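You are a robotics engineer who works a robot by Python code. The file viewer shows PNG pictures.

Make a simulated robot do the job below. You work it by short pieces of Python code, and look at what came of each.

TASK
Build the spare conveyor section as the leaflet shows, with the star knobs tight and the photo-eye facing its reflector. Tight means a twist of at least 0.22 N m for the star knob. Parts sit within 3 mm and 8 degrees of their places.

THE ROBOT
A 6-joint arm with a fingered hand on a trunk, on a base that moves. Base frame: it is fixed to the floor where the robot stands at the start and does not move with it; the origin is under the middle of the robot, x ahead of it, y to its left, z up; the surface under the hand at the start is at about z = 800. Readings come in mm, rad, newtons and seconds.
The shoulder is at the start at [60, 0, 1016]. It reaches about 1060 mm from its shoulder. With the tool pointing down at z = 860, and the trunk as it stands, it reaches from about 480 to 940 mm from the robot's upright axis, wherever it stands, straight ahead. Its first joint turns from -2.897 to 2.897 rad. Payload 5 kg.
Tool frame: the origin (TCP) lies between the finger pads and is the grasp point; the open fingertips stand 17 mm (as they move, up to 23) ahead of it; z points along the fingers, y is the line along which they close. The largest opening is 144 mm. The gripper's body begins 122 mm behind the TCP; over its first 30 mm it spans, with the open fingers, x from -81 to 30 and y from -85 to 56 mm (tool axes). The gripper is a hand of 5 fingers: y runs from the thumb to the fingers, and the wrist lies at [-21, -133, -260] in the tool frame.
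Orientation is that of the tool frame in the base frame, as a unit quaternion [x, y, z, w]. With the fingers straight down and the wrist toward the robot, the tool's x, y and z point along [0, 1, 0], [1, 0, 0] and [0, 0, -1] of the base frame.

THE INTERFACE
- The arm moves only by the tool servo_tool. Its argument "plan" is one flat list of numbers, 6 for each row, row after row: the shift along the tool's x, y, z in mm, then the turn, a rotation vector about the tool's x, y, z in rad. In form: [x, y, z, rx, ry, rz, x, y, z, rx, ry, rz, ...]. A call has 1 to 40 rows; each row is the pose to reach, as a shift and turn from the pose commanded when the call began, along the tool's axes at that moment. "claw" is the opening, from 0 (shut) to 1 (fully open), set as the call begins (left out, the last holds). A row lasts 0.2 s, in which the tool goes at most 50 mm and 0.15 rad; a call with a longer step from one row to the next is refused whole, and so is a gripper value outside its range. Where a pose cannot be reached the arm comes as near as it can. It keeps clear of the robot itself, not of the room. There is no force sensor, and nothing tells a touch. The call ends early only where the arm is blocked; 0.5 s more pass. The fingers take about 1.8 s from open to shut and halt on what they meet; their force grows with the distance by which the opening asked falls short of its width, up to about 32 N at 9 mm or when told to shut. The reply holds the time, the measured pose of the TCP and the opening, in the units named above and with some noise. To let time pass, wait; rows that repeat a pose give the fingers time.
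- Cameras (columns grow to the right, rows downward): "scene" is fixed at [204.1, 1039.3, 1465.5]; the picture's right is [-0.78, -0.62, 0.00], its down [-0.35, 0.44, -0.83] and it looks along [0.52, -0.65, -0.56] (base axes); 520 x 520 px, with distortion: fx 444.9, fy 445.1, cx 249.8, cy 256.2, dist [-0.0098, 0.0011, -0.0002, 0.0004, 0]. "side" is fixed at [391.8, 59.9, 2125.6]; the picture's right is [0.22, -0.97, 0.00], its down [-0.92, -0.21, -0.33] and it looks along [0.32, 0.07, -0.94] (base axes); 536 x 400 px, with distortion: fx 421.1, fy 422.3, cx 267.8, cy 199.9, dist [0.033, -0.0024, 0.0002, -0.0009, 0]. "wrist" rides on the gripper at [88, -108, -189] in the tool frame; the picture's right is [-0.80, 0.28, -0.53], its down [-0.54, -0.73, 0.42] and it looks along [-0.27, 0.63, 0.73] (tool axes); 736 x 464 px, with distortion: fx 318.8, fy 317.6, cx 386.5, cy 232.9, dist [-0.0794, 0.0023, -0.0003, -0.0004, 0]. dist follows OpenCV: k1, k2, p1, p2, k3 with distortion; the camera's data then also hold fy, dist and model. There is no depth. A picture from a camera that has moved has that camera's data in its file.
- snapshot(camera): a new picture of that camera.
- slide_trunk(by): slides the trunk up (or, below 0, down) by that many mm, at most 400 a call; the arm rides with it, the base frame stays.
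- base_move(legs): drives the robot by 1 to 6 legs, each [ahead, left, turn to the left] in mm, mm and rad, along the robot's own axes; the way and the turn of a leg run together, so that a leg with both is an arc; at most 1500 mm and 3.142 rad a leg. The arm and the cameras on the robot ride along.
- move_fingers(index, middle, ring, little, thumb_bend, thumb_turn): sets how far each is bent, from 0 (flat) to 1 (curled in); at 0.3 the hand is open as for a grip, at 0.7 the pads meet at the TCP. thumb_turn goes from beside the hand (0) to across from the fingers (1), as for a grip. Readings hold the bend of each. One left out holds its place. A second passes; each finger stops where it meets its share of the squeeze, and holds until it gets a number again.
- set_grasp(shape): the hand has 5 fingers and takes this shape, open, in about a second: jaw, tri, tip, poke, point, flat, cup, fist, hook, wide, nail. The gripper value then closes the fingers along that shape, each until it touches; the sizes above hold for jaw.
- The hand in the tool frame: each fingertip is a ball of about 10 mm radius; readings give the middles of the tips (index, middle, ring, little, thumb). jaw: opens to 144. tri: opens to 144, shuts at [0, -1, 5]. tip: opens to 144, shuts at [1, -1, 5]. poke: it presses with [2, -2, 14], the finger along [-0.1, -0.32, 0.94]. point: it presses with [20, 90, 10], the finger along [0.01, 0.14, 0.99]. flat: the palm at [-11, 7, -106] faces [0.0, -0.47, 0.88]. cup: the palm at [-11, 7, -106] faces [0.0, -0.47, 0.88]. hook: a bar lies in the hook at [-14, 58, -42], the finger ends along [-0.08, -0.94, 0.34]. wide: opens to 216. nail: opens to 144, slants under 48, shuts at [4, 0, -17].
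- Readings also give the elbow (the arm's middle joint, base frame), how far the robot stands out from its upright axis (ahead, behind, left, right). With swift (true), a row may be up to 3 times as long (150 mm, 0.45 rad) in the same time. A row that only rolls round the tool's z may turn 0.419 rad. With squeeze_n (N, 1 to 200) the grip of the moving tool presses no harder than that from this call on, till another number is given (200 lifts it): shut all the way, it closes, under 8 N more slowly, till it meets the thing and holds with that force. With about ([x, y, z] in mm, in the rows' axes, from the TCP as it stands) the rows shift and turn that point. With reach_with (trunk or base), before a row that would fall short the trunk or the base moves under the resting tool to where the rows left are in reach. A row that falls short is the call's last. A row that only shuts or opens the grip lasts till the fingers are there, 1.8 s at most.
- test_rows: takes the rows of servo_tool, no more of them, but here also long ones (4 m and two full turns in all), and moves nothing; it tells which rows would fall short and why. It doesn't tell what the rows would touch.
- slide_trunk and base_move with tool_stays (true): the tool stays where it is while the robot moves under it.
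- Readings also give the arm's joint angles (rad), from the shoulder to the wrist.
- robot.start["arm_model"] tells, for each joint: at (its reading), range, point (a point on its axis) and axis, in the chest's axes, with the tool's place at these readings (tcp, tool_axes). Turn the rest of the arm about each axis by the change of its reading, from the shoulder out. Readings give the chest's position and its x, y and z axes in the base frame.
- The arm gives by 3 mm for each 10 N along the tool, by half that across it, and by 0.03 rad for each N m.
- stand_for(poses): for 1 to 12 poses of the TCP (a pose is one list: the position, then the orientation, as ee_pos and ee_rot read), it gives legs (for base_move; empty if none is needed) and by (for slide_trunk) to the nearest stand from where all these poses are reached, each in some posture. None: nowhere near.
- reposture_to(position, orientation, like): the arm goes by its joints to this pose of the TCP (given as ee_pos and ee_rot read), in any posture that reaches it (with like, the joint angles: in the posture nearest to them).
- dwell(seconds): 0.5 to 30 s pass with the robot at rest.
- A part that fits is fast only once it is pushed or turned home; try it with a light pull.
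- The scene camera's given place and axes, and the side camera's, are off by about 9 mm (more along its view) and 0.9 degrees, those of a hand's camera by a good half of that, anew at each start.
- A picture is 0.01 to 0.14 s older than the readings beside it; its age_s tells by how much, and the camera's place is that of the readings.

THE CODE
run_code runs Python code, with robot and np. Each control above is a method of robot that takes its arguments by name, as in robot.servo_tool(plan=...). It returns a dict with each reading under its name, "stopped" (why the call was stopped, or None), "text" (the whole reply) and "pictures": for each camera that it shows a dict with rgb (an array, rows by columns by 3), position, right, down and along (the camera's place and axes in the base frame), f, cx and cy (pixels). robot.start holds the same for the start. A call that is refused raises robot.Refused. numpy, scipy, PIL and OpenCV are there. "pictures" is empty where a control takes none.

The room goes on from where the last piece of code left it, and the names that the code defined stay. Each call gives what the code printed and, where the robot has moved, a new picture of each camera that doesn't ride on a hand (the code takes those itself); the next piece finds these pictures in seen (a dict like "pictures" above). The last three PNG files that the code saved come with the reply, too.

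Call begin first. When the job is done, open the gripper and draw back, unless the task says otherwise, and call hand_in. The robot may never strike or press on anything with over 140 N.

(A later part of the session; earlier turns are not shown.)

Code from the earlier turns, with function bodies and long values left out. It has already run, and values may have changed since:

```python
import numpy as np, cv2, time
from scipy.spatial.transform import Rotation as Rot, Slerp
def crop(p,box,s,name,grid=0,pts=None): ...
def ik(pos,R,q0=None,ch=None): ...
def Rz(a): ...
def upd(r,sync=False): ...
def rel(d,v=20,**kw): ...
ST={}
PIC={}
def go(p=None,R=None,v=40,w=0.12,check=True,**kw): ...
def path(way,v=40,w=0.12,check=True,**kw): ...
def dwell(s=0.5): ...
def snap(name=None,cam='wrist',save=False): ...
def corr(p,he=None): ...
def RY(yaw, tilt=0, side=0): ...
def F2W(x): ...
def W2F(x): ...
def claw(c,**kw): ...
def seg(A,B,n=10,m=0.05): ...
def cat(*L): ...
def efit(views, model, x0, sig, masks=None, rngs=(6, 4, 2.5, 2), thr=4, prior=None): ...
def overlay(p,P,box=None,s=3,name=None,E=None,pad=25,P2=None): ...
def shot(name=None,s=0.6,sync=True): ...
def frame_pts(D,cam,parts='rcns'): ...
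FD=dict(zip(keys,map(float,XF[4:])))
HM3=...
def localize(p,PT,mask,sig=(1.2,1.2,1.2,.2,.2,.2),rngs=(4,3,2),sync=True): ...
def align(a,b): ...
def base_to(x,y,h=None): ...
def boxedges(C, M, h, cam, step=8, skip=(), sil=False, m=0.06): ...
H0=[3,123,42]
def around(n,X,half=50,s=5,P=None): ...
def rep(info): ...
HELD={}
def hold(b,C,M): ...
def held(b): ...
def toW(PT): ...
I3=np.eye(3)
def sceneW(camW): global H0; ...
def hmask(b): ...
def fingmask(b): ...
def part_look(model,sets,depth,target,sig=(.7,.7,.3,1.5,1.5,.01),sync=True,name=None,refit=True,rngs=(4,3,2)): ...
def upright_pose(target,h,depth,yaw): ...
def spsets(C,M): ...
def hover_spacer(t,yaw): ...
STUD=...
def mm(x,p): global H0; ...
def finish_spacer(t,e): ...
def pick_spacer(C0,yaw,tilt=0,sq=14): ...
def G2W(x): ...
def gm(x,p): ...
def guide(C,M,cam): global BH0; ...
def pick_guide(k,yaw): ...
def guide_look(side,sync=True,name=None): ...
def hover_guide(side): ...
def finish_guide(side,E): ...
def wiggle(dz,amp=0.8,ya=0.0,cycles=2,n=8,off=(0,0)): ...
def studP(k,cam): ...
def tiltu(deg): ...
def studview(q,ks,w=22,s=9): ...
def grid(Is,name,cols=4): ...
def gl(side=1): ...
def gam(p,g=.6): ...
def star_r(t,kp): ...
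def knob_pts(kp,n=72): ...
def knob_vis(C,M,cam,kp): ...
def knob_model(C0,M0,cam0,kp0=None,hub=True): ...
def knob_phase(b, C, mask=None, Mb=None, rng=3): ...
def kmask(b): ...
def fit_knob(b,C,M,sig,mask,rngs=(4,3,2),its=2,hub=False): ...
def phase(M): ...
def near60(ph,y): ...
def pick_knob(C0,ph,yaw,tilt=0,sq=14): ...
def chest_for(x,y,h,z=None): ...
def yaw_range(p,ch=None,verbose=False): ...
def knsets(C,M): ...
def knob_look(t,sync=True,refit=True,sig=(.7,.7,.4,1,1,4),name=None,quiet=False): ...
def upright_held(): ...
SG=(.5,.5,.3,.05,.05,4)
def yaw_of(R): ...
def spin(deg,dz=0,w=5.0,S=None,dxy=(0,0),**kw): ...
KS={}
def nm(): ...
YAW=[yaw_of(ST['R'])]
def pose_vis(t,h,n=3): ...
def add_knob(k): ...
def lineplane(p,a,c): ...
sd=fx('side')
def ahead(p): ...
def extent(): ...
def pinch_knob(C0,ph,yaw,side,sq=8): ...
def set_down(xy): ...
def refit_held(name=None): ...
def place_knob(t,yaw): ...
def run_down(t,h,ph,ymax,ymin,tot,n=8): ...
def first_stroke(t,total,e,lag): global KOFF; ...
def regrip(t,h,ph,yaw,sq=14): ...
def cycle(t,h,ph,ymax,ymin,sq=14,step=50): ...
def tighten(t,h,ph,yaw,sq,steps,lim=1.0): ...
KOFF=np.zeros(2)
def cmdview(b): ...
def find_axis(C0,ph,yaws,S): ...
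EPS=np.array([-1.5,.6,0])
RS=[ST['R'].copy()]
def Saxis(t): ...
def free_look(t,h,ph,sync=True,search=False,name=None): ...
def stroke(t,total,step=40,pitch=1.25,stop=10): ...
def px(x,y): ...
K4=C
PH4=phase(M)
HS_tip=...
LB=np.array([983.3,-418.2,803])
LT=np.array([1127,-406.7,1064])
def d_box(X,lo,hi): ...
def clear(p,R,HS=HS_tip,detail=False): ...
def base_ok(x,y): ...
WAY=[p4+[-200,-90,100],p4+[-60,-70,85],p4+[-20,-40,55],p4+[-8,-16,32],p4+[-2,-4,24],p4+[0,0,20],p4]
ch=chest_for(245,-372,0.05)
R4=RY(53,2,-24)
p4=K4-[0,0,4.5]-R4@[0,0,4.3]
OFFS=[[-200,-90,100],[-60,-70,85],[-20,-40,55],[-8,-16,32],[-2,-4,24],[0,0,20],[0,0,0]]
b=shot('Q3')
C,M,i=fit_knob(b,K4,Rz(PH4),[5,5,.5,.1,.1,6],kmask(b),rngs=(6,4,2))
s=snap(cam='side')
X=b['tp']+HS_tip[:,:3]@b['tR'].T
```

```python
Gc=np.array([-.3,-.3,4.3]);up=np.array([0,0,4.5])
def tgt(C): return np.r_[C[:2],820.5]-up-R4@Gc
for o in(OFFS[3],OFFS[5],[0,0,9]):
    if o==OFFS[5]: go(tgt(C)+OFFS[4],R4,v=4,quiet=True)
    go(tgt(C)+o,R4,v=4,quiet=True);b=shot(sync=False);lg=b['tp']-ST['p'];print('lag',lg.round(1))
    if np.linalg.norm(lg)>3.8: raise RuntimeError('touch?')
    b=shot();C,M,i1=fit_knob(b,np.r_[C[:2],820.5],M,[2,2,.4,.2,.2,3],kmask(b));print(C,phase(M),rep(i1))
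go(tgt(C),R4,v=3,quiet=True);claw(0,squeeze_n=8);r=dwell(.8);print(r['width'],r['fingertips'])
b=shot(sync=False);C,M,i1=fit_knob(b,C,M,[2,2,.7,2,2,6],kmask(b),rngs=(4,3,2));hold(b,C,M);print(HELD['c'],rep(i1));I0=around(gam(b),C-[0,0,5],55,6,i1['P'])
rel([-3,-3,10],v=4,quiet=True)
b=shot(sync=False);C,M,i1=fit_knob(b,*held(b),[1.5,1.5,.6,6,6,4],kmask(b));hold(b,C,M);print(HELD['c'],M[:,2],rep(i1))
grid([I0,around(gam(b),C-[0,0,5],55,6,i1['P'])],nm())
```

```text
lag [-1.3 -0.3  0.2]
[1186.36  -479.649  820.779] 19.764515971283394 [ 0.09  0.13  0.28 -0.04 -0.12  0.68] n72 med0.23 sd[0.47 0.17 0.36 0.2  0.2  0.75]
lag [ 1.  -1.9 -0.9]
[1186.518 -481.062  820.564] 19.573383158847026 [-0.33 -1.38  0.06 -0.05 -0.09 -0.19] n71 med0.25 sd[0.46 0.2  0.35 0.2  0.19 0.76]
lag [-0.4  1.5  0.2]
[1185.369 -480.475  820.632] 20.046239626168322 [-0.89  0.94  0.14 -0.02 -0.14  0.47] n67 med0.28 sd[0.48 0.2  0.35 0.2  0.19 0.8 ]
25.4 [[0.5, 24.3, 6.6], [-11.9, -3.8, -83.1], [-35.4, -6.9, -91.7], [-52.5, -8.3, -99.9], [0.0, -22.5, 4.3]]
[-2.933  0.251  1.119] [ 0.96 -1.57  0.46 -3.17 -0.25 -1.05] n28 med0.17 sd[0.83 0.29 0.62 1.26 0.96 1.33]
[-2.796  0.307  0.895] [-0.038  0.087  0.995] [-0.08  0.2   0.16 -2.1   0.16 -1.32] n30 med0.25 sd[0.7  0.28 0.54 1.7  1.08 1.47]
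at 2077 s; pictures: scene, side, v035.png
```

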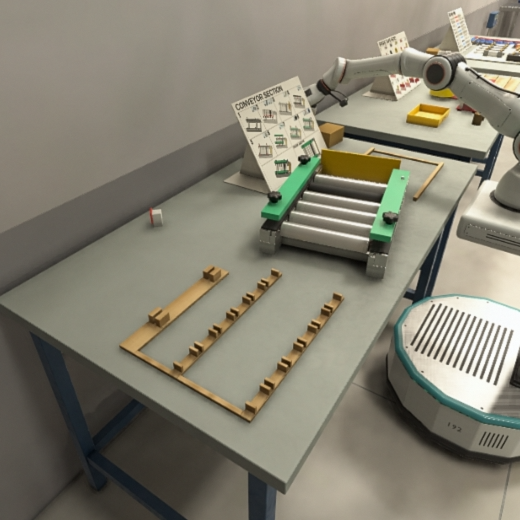

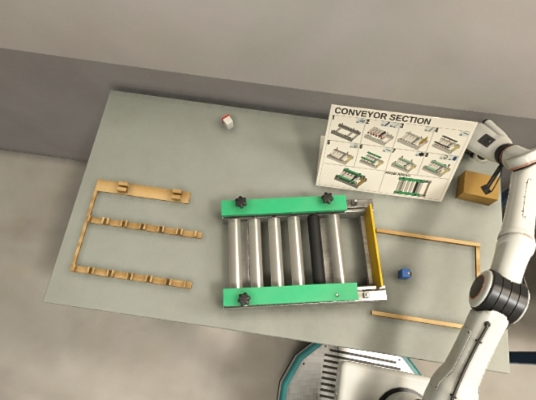

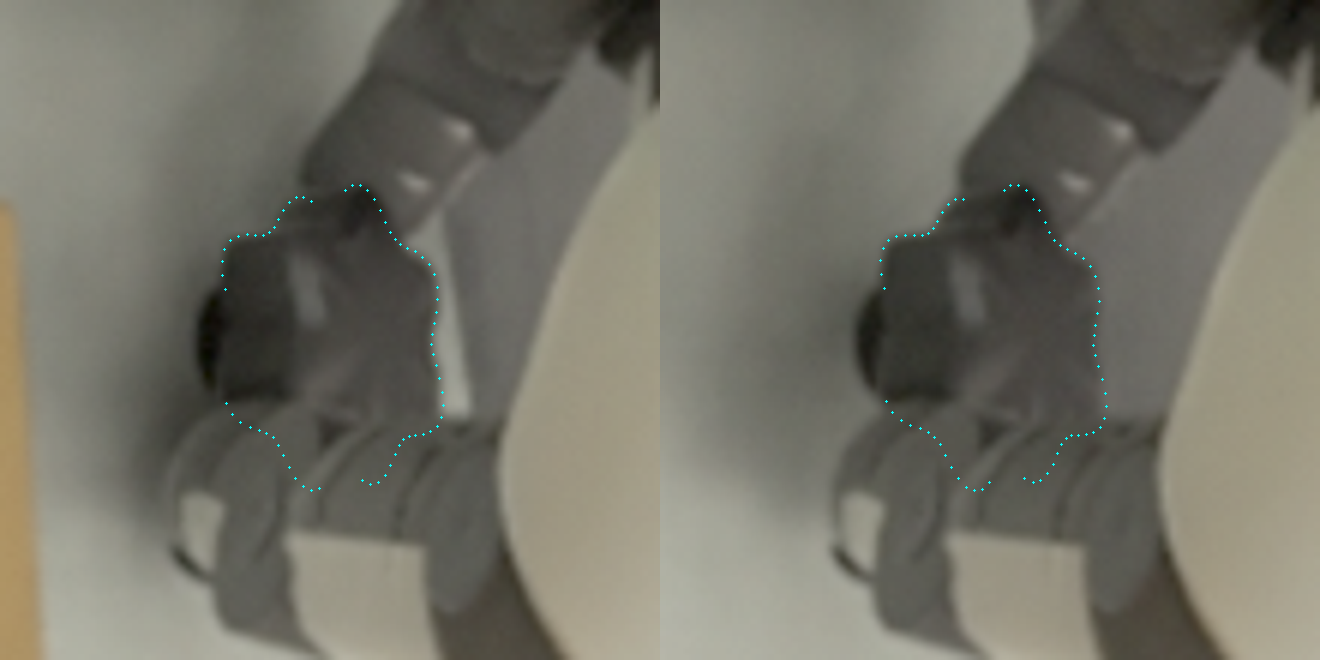

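```python
p4=ST['p']-[-3,-3,10]
path([(p4+o,R4) for o in([-8,-16,32],[-20,-40,55],[-60,-70,85])],v=6,quiet=True)
go(p4+[-200,-80,100],v=12,quiet=True);go([760,-460,900],v=15,quiet=True)
b=shot();C,M,i1=fit_knob(b,*held(b),[1.5,1.5,.6,4,4,4],kmask(b));hold(b,C,M);print(M[:,2],rep(i1))
Rn=Rot.from_rotvec(.6*Rot.from_matrix(align(M[:,2],[0,0,1])).as_rotvec()).as_matrix()@ST['R']
go([750,-455,835],Rn,v=8,w=.03,quiet=True)
C4,ph4=set_down(np.array([750,-455.]))
go(np.r_[C4[:2],885],RY(20),v=10,w=.08,quiet=True);upd(robot.set_grasp(shape='tri'));claw(0.36)
b=shot('eye2');crop(b,(0,0,736,464),2,nm())
```

```text
[-0.024  0.047  0.999] [-0.51 -0.13 -0.02  2.4  -0.01  1.05] n28 med0.20 sd[0.72 0.26 0.53 1.58 1.07 1.53]
[ 749.074 -454.573  835.297] [-0.037  0.014  0.999] [-0.37  0.08 -0.08 -0.16 -1.35 -0.02] n28 med0.17 sd[0.62 0.27 0.48 1.57 1.06 1.49]
[ 749.959 -455.5    820.515] 22.01817544013849 [ 0.54 -1.16  0.01 -0.04 -0.12  3.33] n69 med0.29 sd[0.57 0.25 0.4  0.2  0.19 0.85]
at 2105 s; pictures: scene, side, v036.png
```

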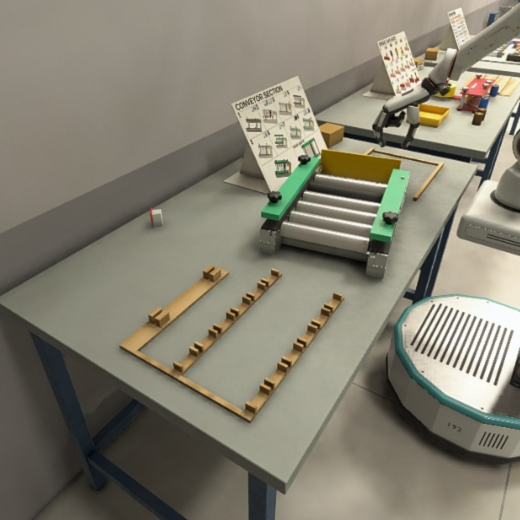

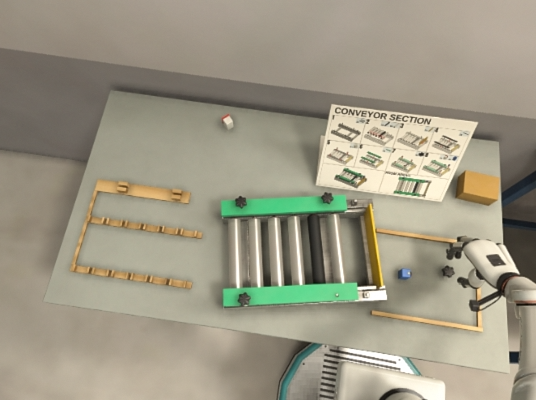

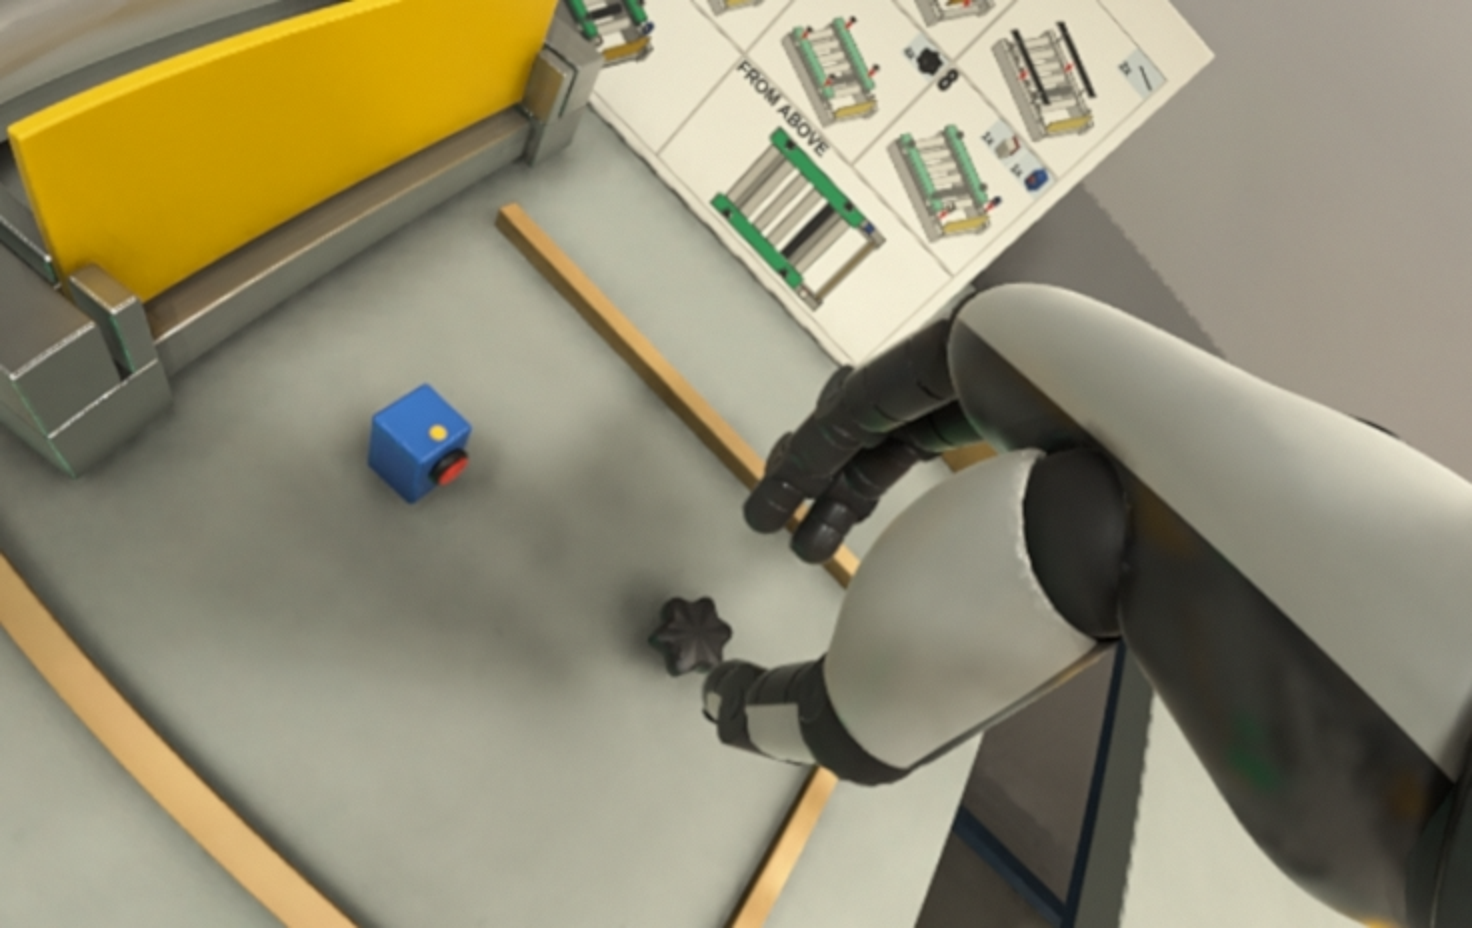

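```python
ims=pick_knob(np.r_[C4[:2],820.5],ph4,20);ims.append(refit_held());grid(ims,nm())
go([760,-440,1015],v=20,quiet=True);go([800,-380,1015],RY(10),v=20,quiet=True)
base_to(15,-114,0.0)
t=STUD['NR'];print(yaw_range(F2W(np.r_[t,72])))
```

```text
[ 750.482 -455.204  820.286] 21.550246641205074 [ 0.6   0.08 -0.21 -0.02 -0.03 -0.47] n78 med0.13 sd[0.3  0.25 0.57 0.2  0.2  0.6 ]
[ 749.344 -456.086  820.037] 21.788687178006587 [-1.38 -0.4  -0.25  0.   -0.02  0.24] n82 med0.19 sd[0.26 0.22 0.42 0.2  0.2  0.56]
24.8 [[13.3, 19.5, 4.5], [-12.9, 21.5, 5.4], [-34.6, -7.0, -92.0], [-51.8, -7.6, -99.7], [0.6, -23.5, 3.9]]
[-0.027  0.936  1.464] [ 1.12  0.13 -0.29  0.19 -0.49  1.11] n29 med0.25 sd[0.44 0.35 0.64 0.93 0.95 1.19]
[-0.19   0.633  1.549] [-0.011 -0.022 -1.   ] [-0.31 -0.15 -0.08  0.8  -0.68 -0.13] n28 med0.07 sd[0.41 0.28 0.56 1.91 2.46 1.23]
[0.139 0.086 0.582] [-0.024 -0.011 -1.   ] [ 0.4   0.36 -0.08  1.38 -0.67  0.01] n28 med0.13 sd[0.33 0.22 0.38 1.41 1.66 1.1 ]
base None [21.8, -103.7, 0.007] [24.1, -104.0, 1014.2] [574.5, -144.0, 1016.4]
(-1, [114, -226], 561)
at 2122 s; pictures: scene, side, v037.png
```

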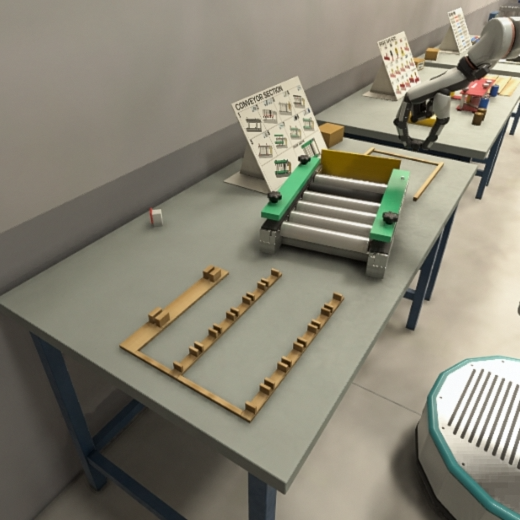

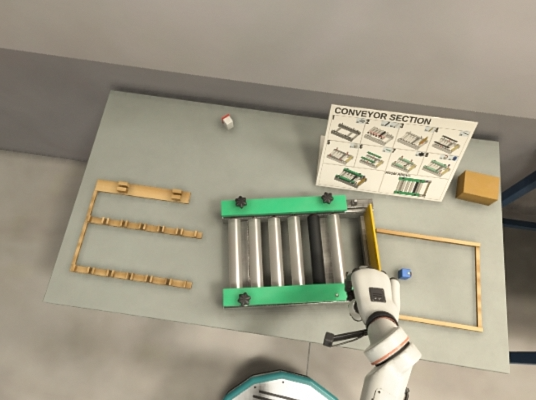

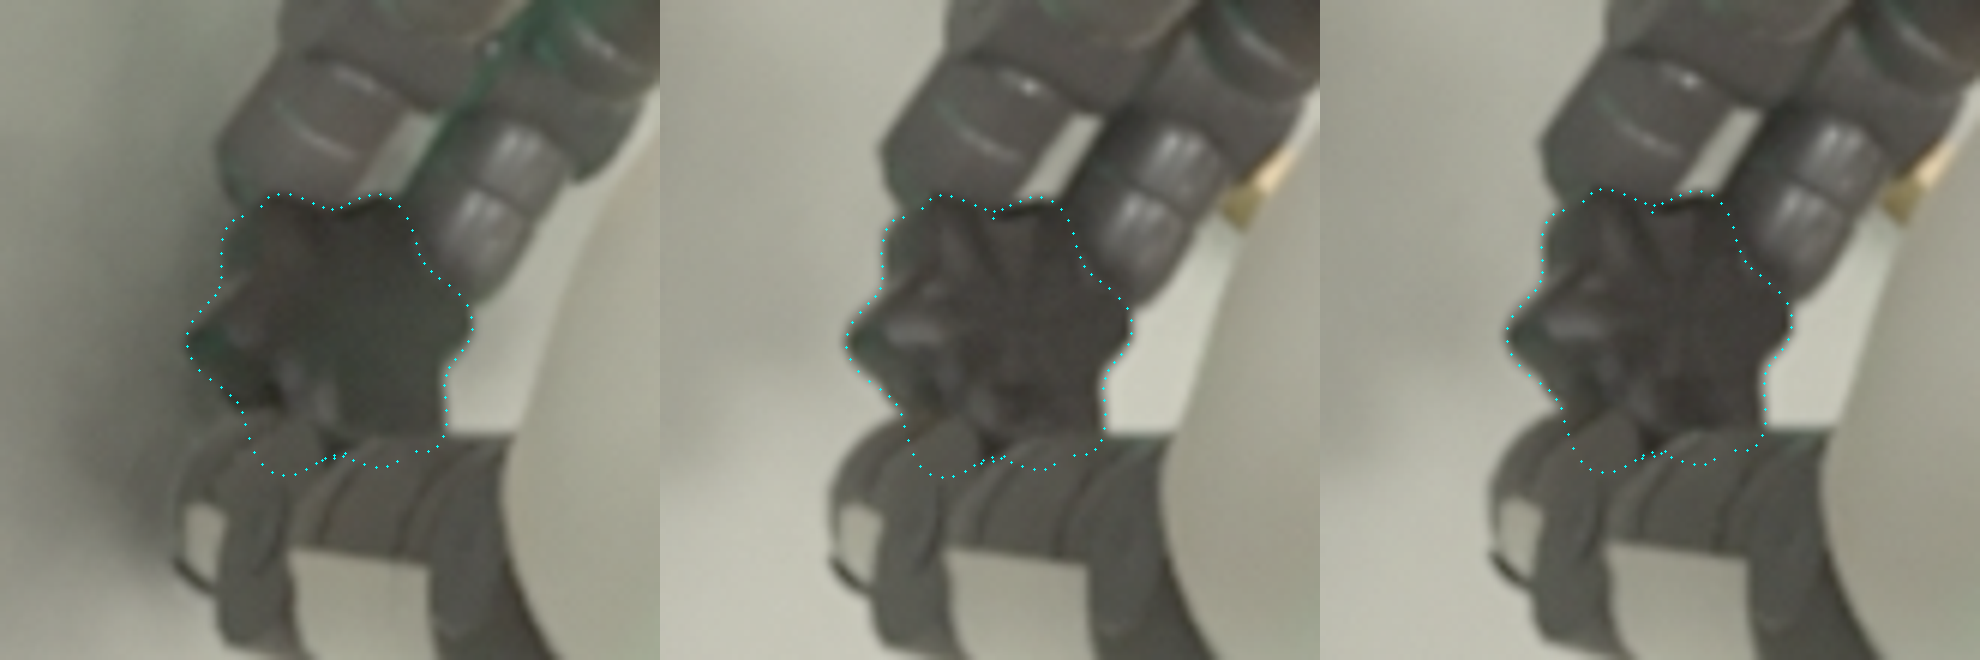

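```python
q,P,e,lag,I=place_knob(t,10);I.save(nm());RS[0]=ST['R'].copy()
```

```text
slip [ 0.2 -0.5  0.2] [0.  0.  2.5] 29 0.32 loc [0.4 0.4 1.6] 274 0.24 | bottom [ 0.4  0.1 71.4] lean [-0.1  0.2] lag [0. 0. 0.] [0. 0. 0.]
slip [-0.3  0.1  0. ] [ 0.  -0.  -2.2] 28 0.42 loc [ 0.4 -0.4  1.2] 264 0.26 | bottom [ 0.3  0.4 59.2] lean [ 0.  -0.1] lag [0. 0. 0.] [0. 0. 0.]
slip [-0.2 -1.   0.1] [-0.  -0.   3.5] 26 0.31 loc [-0.9 -0.6  2. ] 264 0.27 | bottom [-0.3 -1.4 55.7] lean [ 0.1 -0.2] lag [-0.8  0.4 -1.2] [ 0.08 -0.08 -0.04]
slip [ 0.1 -0.3  0. ] [-0.  -0.  -0.6] 24 0.26 loc [-0.9 -0.6  1.9] 263 0.26 | bottom [-0.2 -1.5 55.5] lean [ 0.2 -0.2] lag [-1.2  0.1  0.8] [ 0.14 -0.05 -0.06]
slip [-0.4 -0.2 -0.1] [-0.  -0.   0.6] 25 0.33 loc [-0.1 -2.   1.3] 264 0.27 | bottom [-0.1 -1.3 55.3] lean [ 0.1 -0.2] lag [-1.3  0.4  2.7] [ 0.1  -0.06 -0.12]
at 2132 s; pictures: scene, side, v038.png
```

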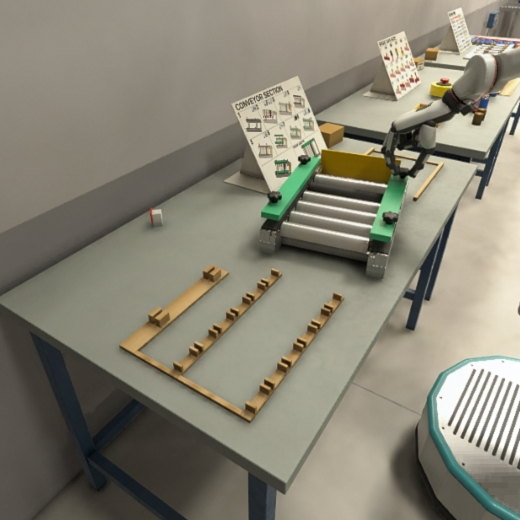

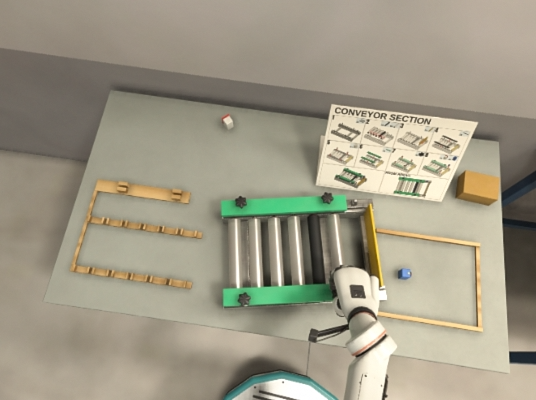

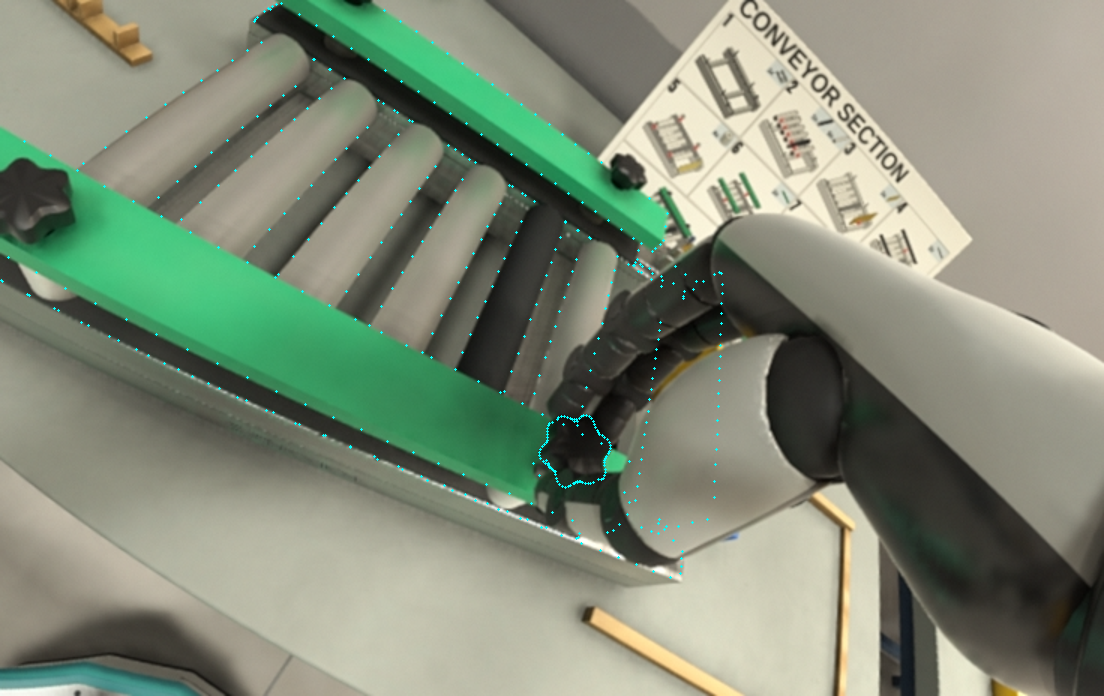

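```python
def first_stroke(t,total,e,lag):
    global KOFF
    KOFF=e[:2]*.7;rel([lag[0]*.8,lag[1]*.8,lag[2]-2.0],v=1.5,quiet=True)
    for k in range(int(total/50)):
        spin(-50,-0.17,S=Saxis(t));YAW[0]-=50;print(round(YAW[0]),end=' ');q,P,e,lag=knob_look(t,sync=False,sig=(.5,.5,.3,.05,.05,8));lag=lag-(ST['R']-RS[0])@EPS;print('    true lag',lag.round(1))
        if np.linalg.norm(e[:2])>3.8 or np.linalg.norm(lag[:2])>4.5:raise RuntimeError('off')
    rel([0,0,lag[2]+3],v=1.5,quiet=True);q,P,e2,lag=knob_look(t,sync=False,sig=SG)
    ok=lag[2]<-1.5
    rel([0,0,-3],v=1.5,quiet=True);print('engaged',ok)
    return ok,phase(held(q)[1])
ok,ph=first_stroke(t,200,e,lag)
if ok:
    claw(0.36);dwell(.5);q,P,e,ph=free_look(t,53.3,ph)
    h,ph,tot,ims=run_down(t,53.3,ph,106,-205,200,n=7);grid(ims,nm())
```

```text
-40 slip [-0.1  0.9 -0.2] [ 0.  -0.   3.8] 20 0.1 loc [ 0.8 -0.8 -0.7] 229 0.23 | bottom [-0.   0.6 53.5] lean [ 0.3 -0.6] lag [-0.4  0.7  0.2] [ 0.56 -0.35 -0.21]
    true lag [1.  0.9 0.2]
-90 slip [-0.5 -0.6 -0. ] [-0.   0.  -0.4] 25 0.25 loc [-0.5 -1.4  1.3] 197 0.42 | bottom [ 0.   0.5 52.9] lean [ 0.1 -0.5] lag [-0.4  1.  -0.2] [ 0.35 -0.43 -0.09]
    true lag [ 1.9  0.3 -0.2]
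-140 slip [-0.3  0.1 -0. ] [ 0.  -0.   2.2] 26 0.24 loc [-0.4  0.7  1.6] 115 0.18 | bottom [-0.8  1.1 54.5] lean [ 0.  -0.1] lag [0.2 2.6 1.5] [ 0.16 -0.18 -0.32]
    true lag [2.5 0.5 1.5]
-190 slip [-0.3  0.4 -0.2] [-0. -0.  1.] 25 0.15 loc [-0.7  0.   1.5] 109 0.4 | bottom [ 0.5  0.4 53.9] lean [0.  0.1] lag [0.6 1.4 1. ] [ 0.02 -0.09  0.19]
    true lag [ 1.8 -1.6  1. ]
slip [ 0.6 -0.1  0.2] [ 0.   0.  -0.8] 26 0.22 loc [-1.1  0.1  1.2] 104 0.39 | bottom [ 0.8  0.6 54. ] lean [0.1 0.2] lag [ 0.9  1.6 -2.7] [0.05 0.05 0.22]
engaged True
free knob [ 0.4 -0.1 53.7] phase -177.8 80 0.15 loc [ 0.2 -0.5  0.1] 103 0.45
free knob [-0.2 -0.7 53.5] phase -178.8 80 0.27 loc [-0.   0.9  0.7] 234 0.37
free knob [ 0.  -0.9 53.8] phase -178.7 77 0.37 loc [-0.2  1.2 -0.1] 243 0.33
grip 23.5 [ 19.3  20.5 -24.6]
  slip/yawlag/side/z: 4/-0.2/0.3/1.1 4/0.1/1.5/-0.6 7/-0.3/2.1/-0.2 9/-0.4/1.8/1.4 7/-0.0/1.4/0.2 7/-0.2/1.3/1.4
free knob [ 0.3  0.  53.3] phase -78.2 86 0.21 loc [-2.   1.5  0.8] 106 0.3
turned 267.1604461444841 deficit 8
h 52.4 total 460
free knob [-0.3 -0.6 53. ] phase -78.0 77 0.21 loc [-1.   1.5  0.1] 143 0.32
free knob [-0.5 -0.5 52.7] phase -78.0 81 0.23 loc [-0.9  1.7  1. ] 141 0.33
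grip 22.0 [ 19.1  21.1 -24.8]
  slip/yawlag/side/z: 1/-0.1/0.9/-0.9 3/-0.1/0.5/0.8 6/0.0/1.3/-1.7 7/-0.3/1.4/-1.5 9/-0.2/1.6/0.7 9/-0.3/1.5/0.6 8/-0.2/1.5/0.5
free knob [ 0.6 -0.1 52.2] phase -16.4 85 0.17 loc [-1.3  0.7  1.2] 110 0.33
turned 306.779411458012 deficit 8
h 51.4 total 758
free knob [-0.3 -0.6 51.9] phase -16.6 81 0.2 loc [-1.1  2.2  0.7] 137 0.31
free knob [-0.5 -0.6 52. ] phase -16.9 82 0.28 loc [-0.4  1.5 -0. ] 140 0.37
grip 21.5 [ 18.4  21.3 -25. ]
  slip/yawlag/side/z: 2/0.1/0.7/-0.8 6/0.0/0.4/0.9 7/0.2/1.6/-1.9 7/0.0/1.8/-1.4 8/-0.1/1.8/0.7 8/-0.1/1.8/0.6 9/-0.2/1.7/0.0
free knob [ 0.3  0.1 51.4] phase 43.3 86 0.24 loc [-1.4  0.6  0.7] 112 0.31
turned 308.5663208863816 deficit 9
h 50.3 total 1058
free knob [-0.4 -0.3 50.6] phase 43.0 80 0.2 loc [-0.8  1.4  0.7] 137 0.31
free knob [-0.3 -0.5 51. ] phase 43.4 81 0.25 loc [-1.4  1.4 -0.3] 136 0.36
grip 26.4 [ 19.   21.5 -25. ]
  slip/yawlag/side/z: 3/-0.0/0.6/-0.9 4/0.1/0.8/-1.8 4/0.0/0.6/-1.0 6/0.0/0.2/0.2 7/0.1/1.0/-0.4 10/0.1/1.4/-2.1 9/0.0/1.8/-2.0 9/-0.1/1.2/-1.9 8/-0.1/1.2/-0.9 11/0.2/1.7/0.4 9/-0.2/1.8/-1.0 11/-0.3/1.9/-0.3 10/0.1/1.5/-0.3
free knob [ 0.3  0.1 50.3] phase 106.0 84 0.19 loc [-0.5  0.4  1.7] 113 0.33
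turned 308.29860253303406 deficit 11
h 49.3 total 1355
free knob [-0.2 -0.6 49.9] phase 105.3 78 0.19 loc [-0.6  0.8  0.4] 138 0.31
free knob [-0.  -0.6 49.8] phase 105.5 80 0.22 loc [-0.9  1.9 -0.4] 137 0.33
grip 26.4 [ 18.9  20.7 -24.3]
  slip/yawlag/side/z: 4/-0.1/0.5/-0.4 5/0.2/0.3/-0.9 7/0.1/0.2/0.2 8/-0.0/0.7/1.4 12/0.1/1.4/0.9 13/0.2/2.0/-0.6 15/0.5/2.5/-1.0 16/0.2/2.0/-0.4 23/0.1/2.6/-0.0 STOP [ 2.1 -1.5 -0. ]
free knob [-0.4  1.1 49.3] phase -95.3 83 0.18 loc [ 0.7  1.1 -0.8] 132 0.34
turned 225 deficit 24
h 48.6 total 1556
at 2338 s; pictures: scene, side, v039.png
```

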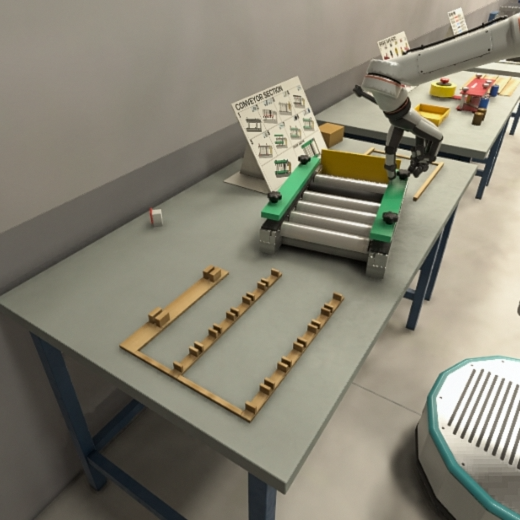

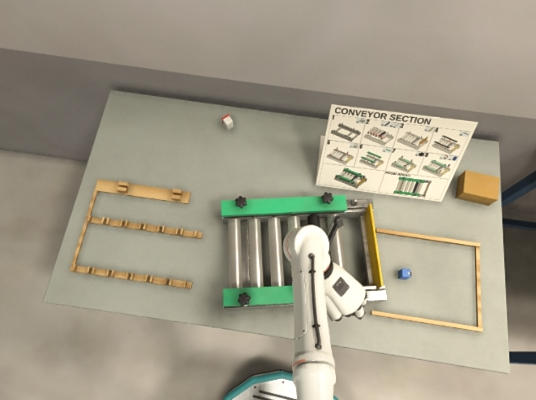

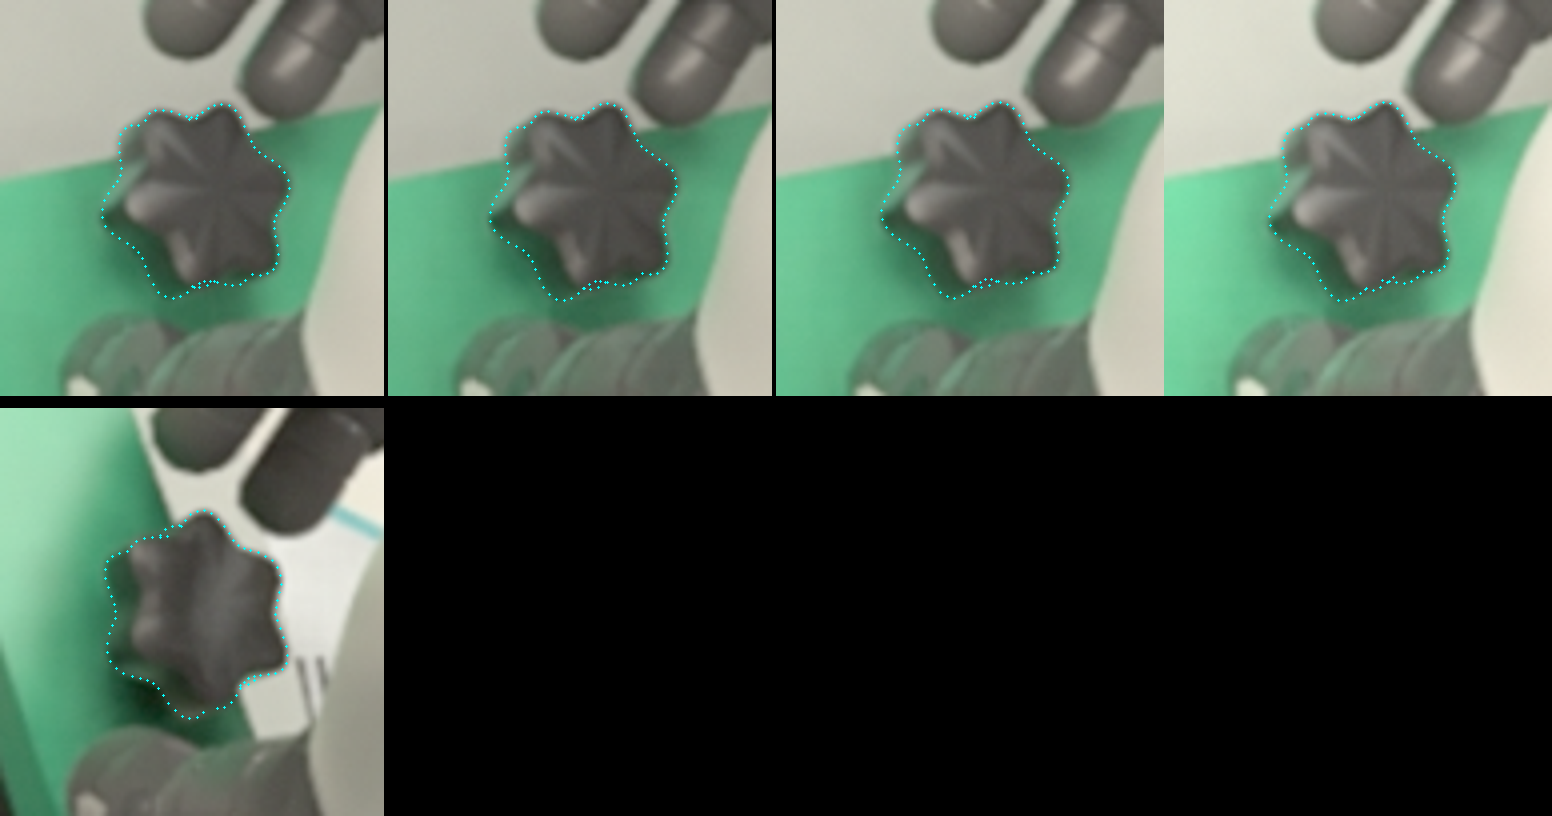

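```python
ph=tighten(t,49.0,ph,55,28,[6]*8,lim=1.1)
```

```text
free knob [ 0.1 -1.9 49.2] phase -95.4 83 0.21 loc [ 0.5  1.  -0.1] 249 0.28
free knob [ 0.1 -2.  49.6] phase -95.6 84 0.21 loc [-0.9  0.2  0.4] 246 0.3
grip 21.3 [ 18.2  23.2 -22.5]
  start [-0.92  1.   -0.93  0.14  0.32  0.38]
  turned 6 lag [-0.59  0.71  0.38 -0.03  0.49  0.64] tips [ 13.6  17.1 -10.7  23.   -2.2 -22.2]
  turned 12 lag [-0.9   0.94  0.    0.03  0.5   1.01] tips [ 13.6  17.1 -11.7  24.3  -2.4 -21.6]
  turned 18 lag [-1.04  0.89 -0.81  0.07  0.47  1.19] tips [ 13.6  17.1 -11.7  24.3  -1.4 -21.9]
  free [ 0.66  0.03  0.34 -0.16  0.49  0.46] => torque 0.42 Nm
free knob [ 0.4 -0.9 49.4] phase -106.4 85 0.19 loc [-0.  -0.3  0. ] 272 0.24
  knob turned 10.8
at 2357 s; pictures: scene, side
```

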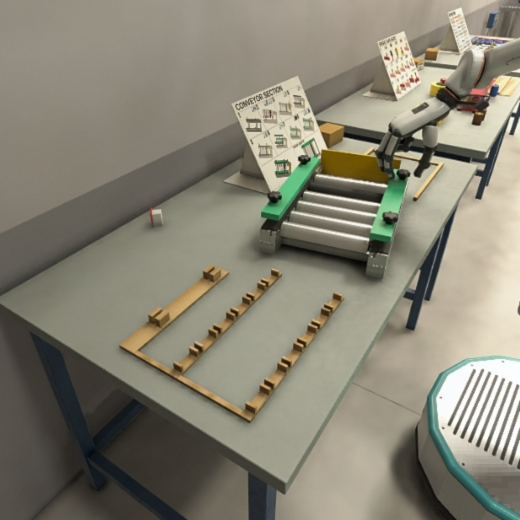

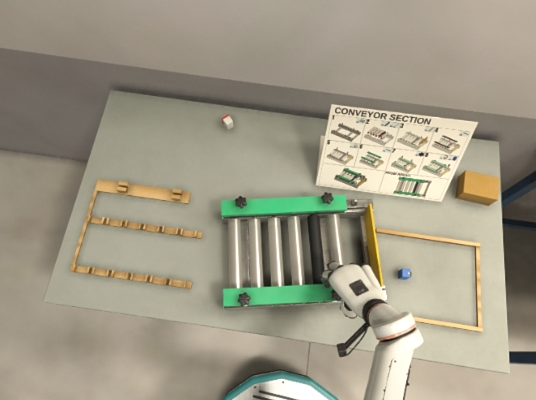

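```python
ph=tighten(t,49.0,ph,44,28,[6]*4,lim=1.4)
```

```text
free knob [ 0.2 -1.7 49.4] phase -106.1 83 0.18 loc [0.4 0.8 0.5] 262 0.32
free knob [ 0.2 -1.8 49.2] phase -106.4 83 0.16 loc [ 0.4 -0.1 -0.2] 262 0.28
grip 23.9 [ 19.5  23.1 -22. ]
  start [ 0.5  -0.05  0.38 -0.34 -0.24  0.72]
  turned 6 lag [0.13 0.07 0.22 0.04 0.06 1.03] tips [ 12.6  18.5 -12.8  23.5  -1.9 -22. ]
  turned 12 lag [-0.44  0.53  0.41 -0.31 -0.13  1.32] tips [ 12.6  18.5 -12.   24.2  -3.1 -22.2]
  turned 18 lag [ 0.37  0.04  0.44 -0.4  -0.12  1.17] tips [ 12.6  18.5 -12.6  23.1  -1.3 -22.1]
  turned 24 lag [ 0.55 -0.48  0.28 -0.09 -0.03  1.36] tips [ 13.1  20.6 -12.6  23.1  -1.2 -22. ]
  free [ 0.33 -1.26  1.94 -0.23 -0.04  0.41] => torque 0.55 Nm
free knob [-0.1 -1.  49.6] phase -123.5 83 0.22 loc [-0.5 -0.6  0.4] 282 0.24
  knob turned 17.1
at 2372 s; pictures: scene, side
```

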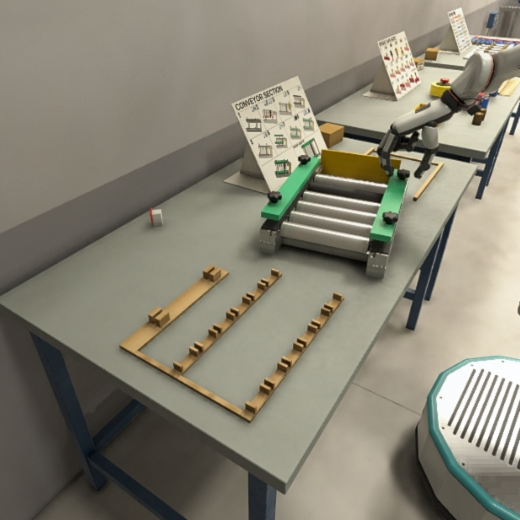

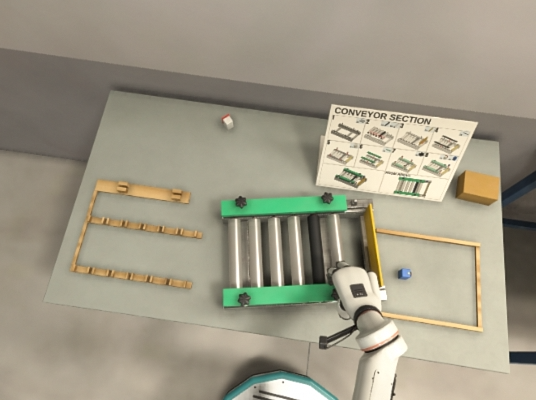

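```python
KS['NR']=ph;add_knob('NR')
rel([0,0,30],v=10,quiet=True)
PG=F2W([222,-141.6,20]);ims=[]
for k,(d,yaw) in enumerate([((35,-20,75),20),((60,-50,60),50),((70,30,75),-30),((50,10,70),90)]):
    p=F2W(np.array([222,-141.6,20])+d)
    go([p[0],p[1],975],RY(yaw),v=20,w=.1,quiet=True);go(p,v=15,quiet=True);b=shot('PN%d'%k)
    q,i2=localize(b,sceneW(b['position']),HM3|kmask(b),sync=False);PIC['PN%dq'%k]=q;print(i2['x'].round(1),i2['n'],i2['med'])
    ims.append(around(gam(q,.8),PG,40,6));go([p[0],p[1],975],v=15,quiet=True)
grid(ims,nm())
```

```text
[ 0.2 -0.5  1.2  0.   0.2  0.3] 317 0.29
[ 0.1 -0.1  1.  -0.   0.2  0.1] 281 0.3
[ 0.6 -0.8  1.1  0.   0.2 -0. ] 161 0.34
[-0.4  0.6  0.5 -0.1  0.2  0.2] 198 0.33
at 2394 s; pictures: scene, side, v040.png
```

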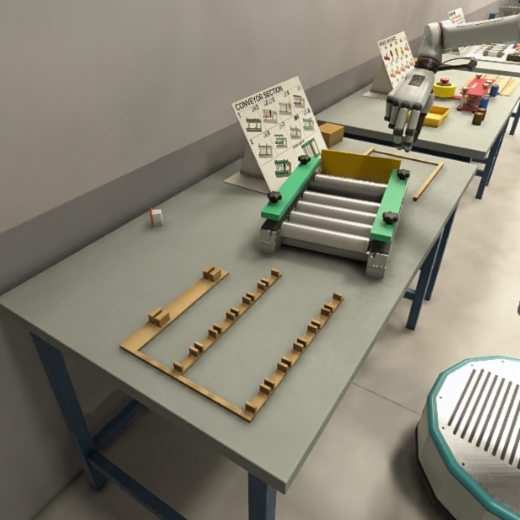

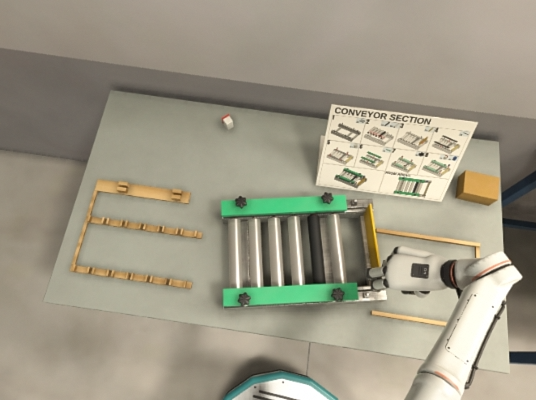

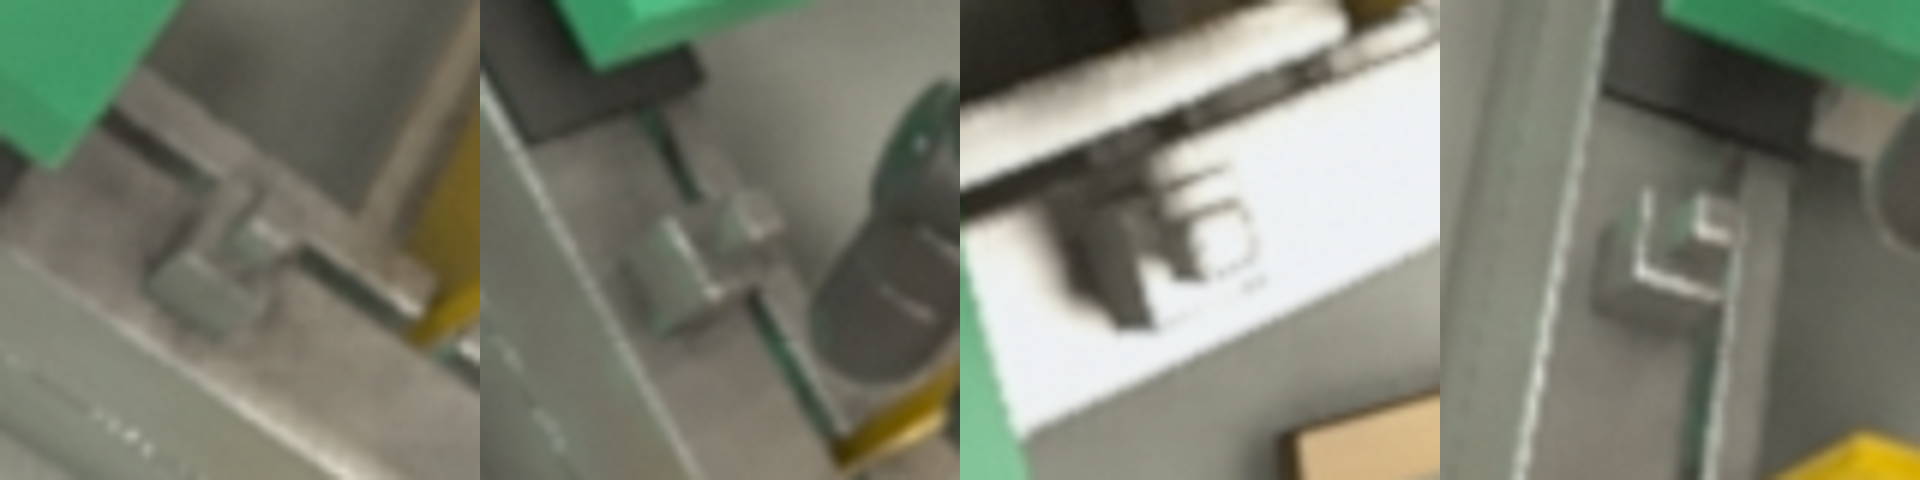

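```python
def pegF(x,cam,side):
    global H0
    u,v,hb,zb,hp,zp=x[:6];c=W2F(cam)
    H0=np.array([8,8,8.]);A=boxedges(np.array([u,side*v,zb/2]),I3,np.array([hb,hb,zb/2]),c,step=3)
    H0=np.array([4,4,5.]);B=boxedges(np.array([u,side*v,(zb+zp)/2]),I3,np.array([hp,hp,(zp-zb)/2]),c,step=2.5)
    return toW(cat(A,B))
x=np.array([222,141.6,8,16,4,26.])
vs=[PIC['PN%dq'%k] for k in range(4)];sides=[-1]*4
for n in('L4','L3'):
    vs.append(corr(PIC[n]));sides.append(1)
ims=[overlay(gam(v,.8),pegF(x,v['position'],s)[0],None,7 if k<4 else 4,pad=12) if 0 else around(gam(v,.8),F2W([222,s*141.6,14]),30 if k<4 else 45,9 if k<4 else 6,pegF(x,v['position'],s)[0]) for k,(v,s) in enumerate(zip(vs,sides))]
grid(ims,nm(),3)
```

```text
at 2394 s; pictures: v041.png
```

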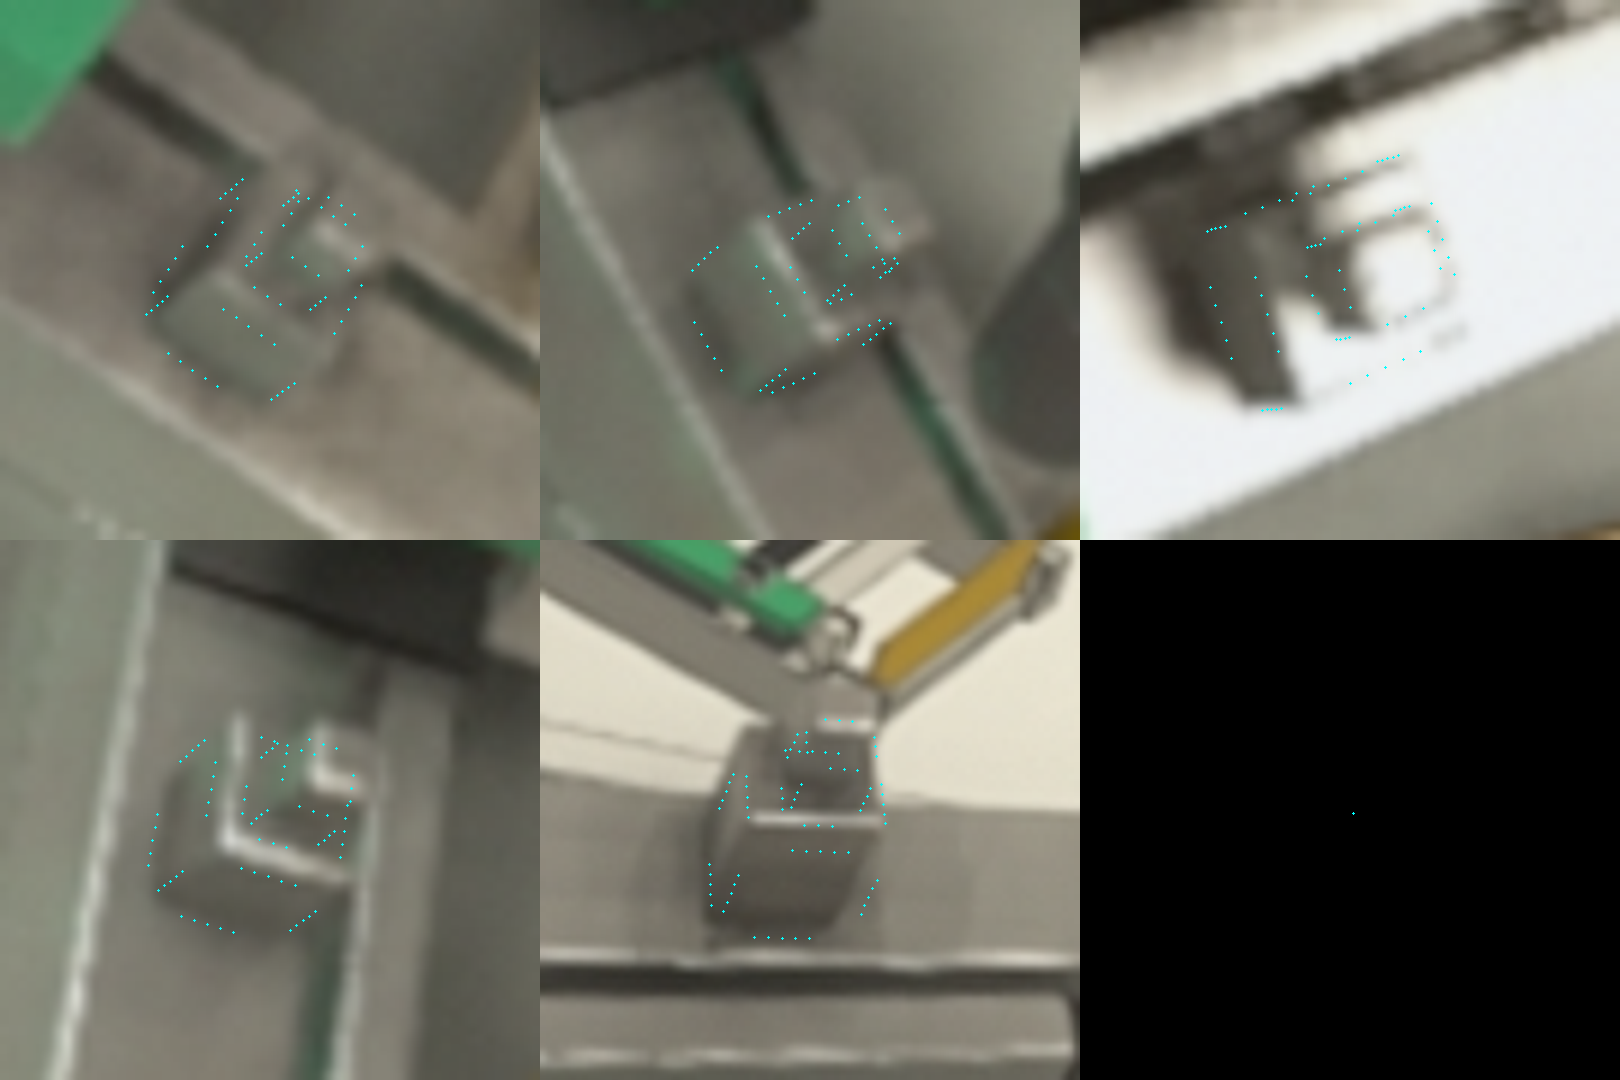

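```python
vs=vs[:5];sides=sides[:5]
q4,i2=localize(vs[4],toW(frame_pts(FD,W2F(vs[4]['position']))),HM3,sync=False);print(i2['x'],i2['n'],i2['med']);vs[4]=q4
def m(x,i,p):
    P,Tn=pegF(x,p['position'],sides[i]);return P+x[6+3*i:9+3*i],Tn
xx,info=efit(vs,m,np.r_[222,141.6,7.7,21.5,3.8,33.,np.zeros(15)],np.r_[2,1,1,2,1,3,np.ones(15)*.5],None,rngs=(3,2,1.5),thr=2);print(xx[:6],info['n'],info['med'],info['sd'][:6]);print(xx[6:].reshape(-1,3).round(1))
ims=[around(gam(v,.8),F2W([222,s*141.6,18]),30 if k<4 else 45,9 if k<4 else 6,m(xx,k,v)[0]) for k,(v,s) in enumerate(zip(vs,sides))]
ims.append(around(gam(vs[4],.8),F2W([222,141.6,18]),33,8))
grid(ims,nm(),3);XP=xx[:6].copy()
```

```text
[-0.564 -1.089  0.529 -0.014  0.011  0.002] 61 0.16
[221.749 141.356   7.608  21.595   4.002  31.802] 307 0.39 [0.24 0.26 0.06 0.38 0.07 0.37]
[[ 0.1 -0.6  0.1]
 [-0.1 -0.1 -0.2]
 [ 0.1  0.7 -0.1]
 [ 0.2 -0.4 -0.2]
 [ 0.1  0.4  0.1]]
at 2394 s; pictures: v042.png
```

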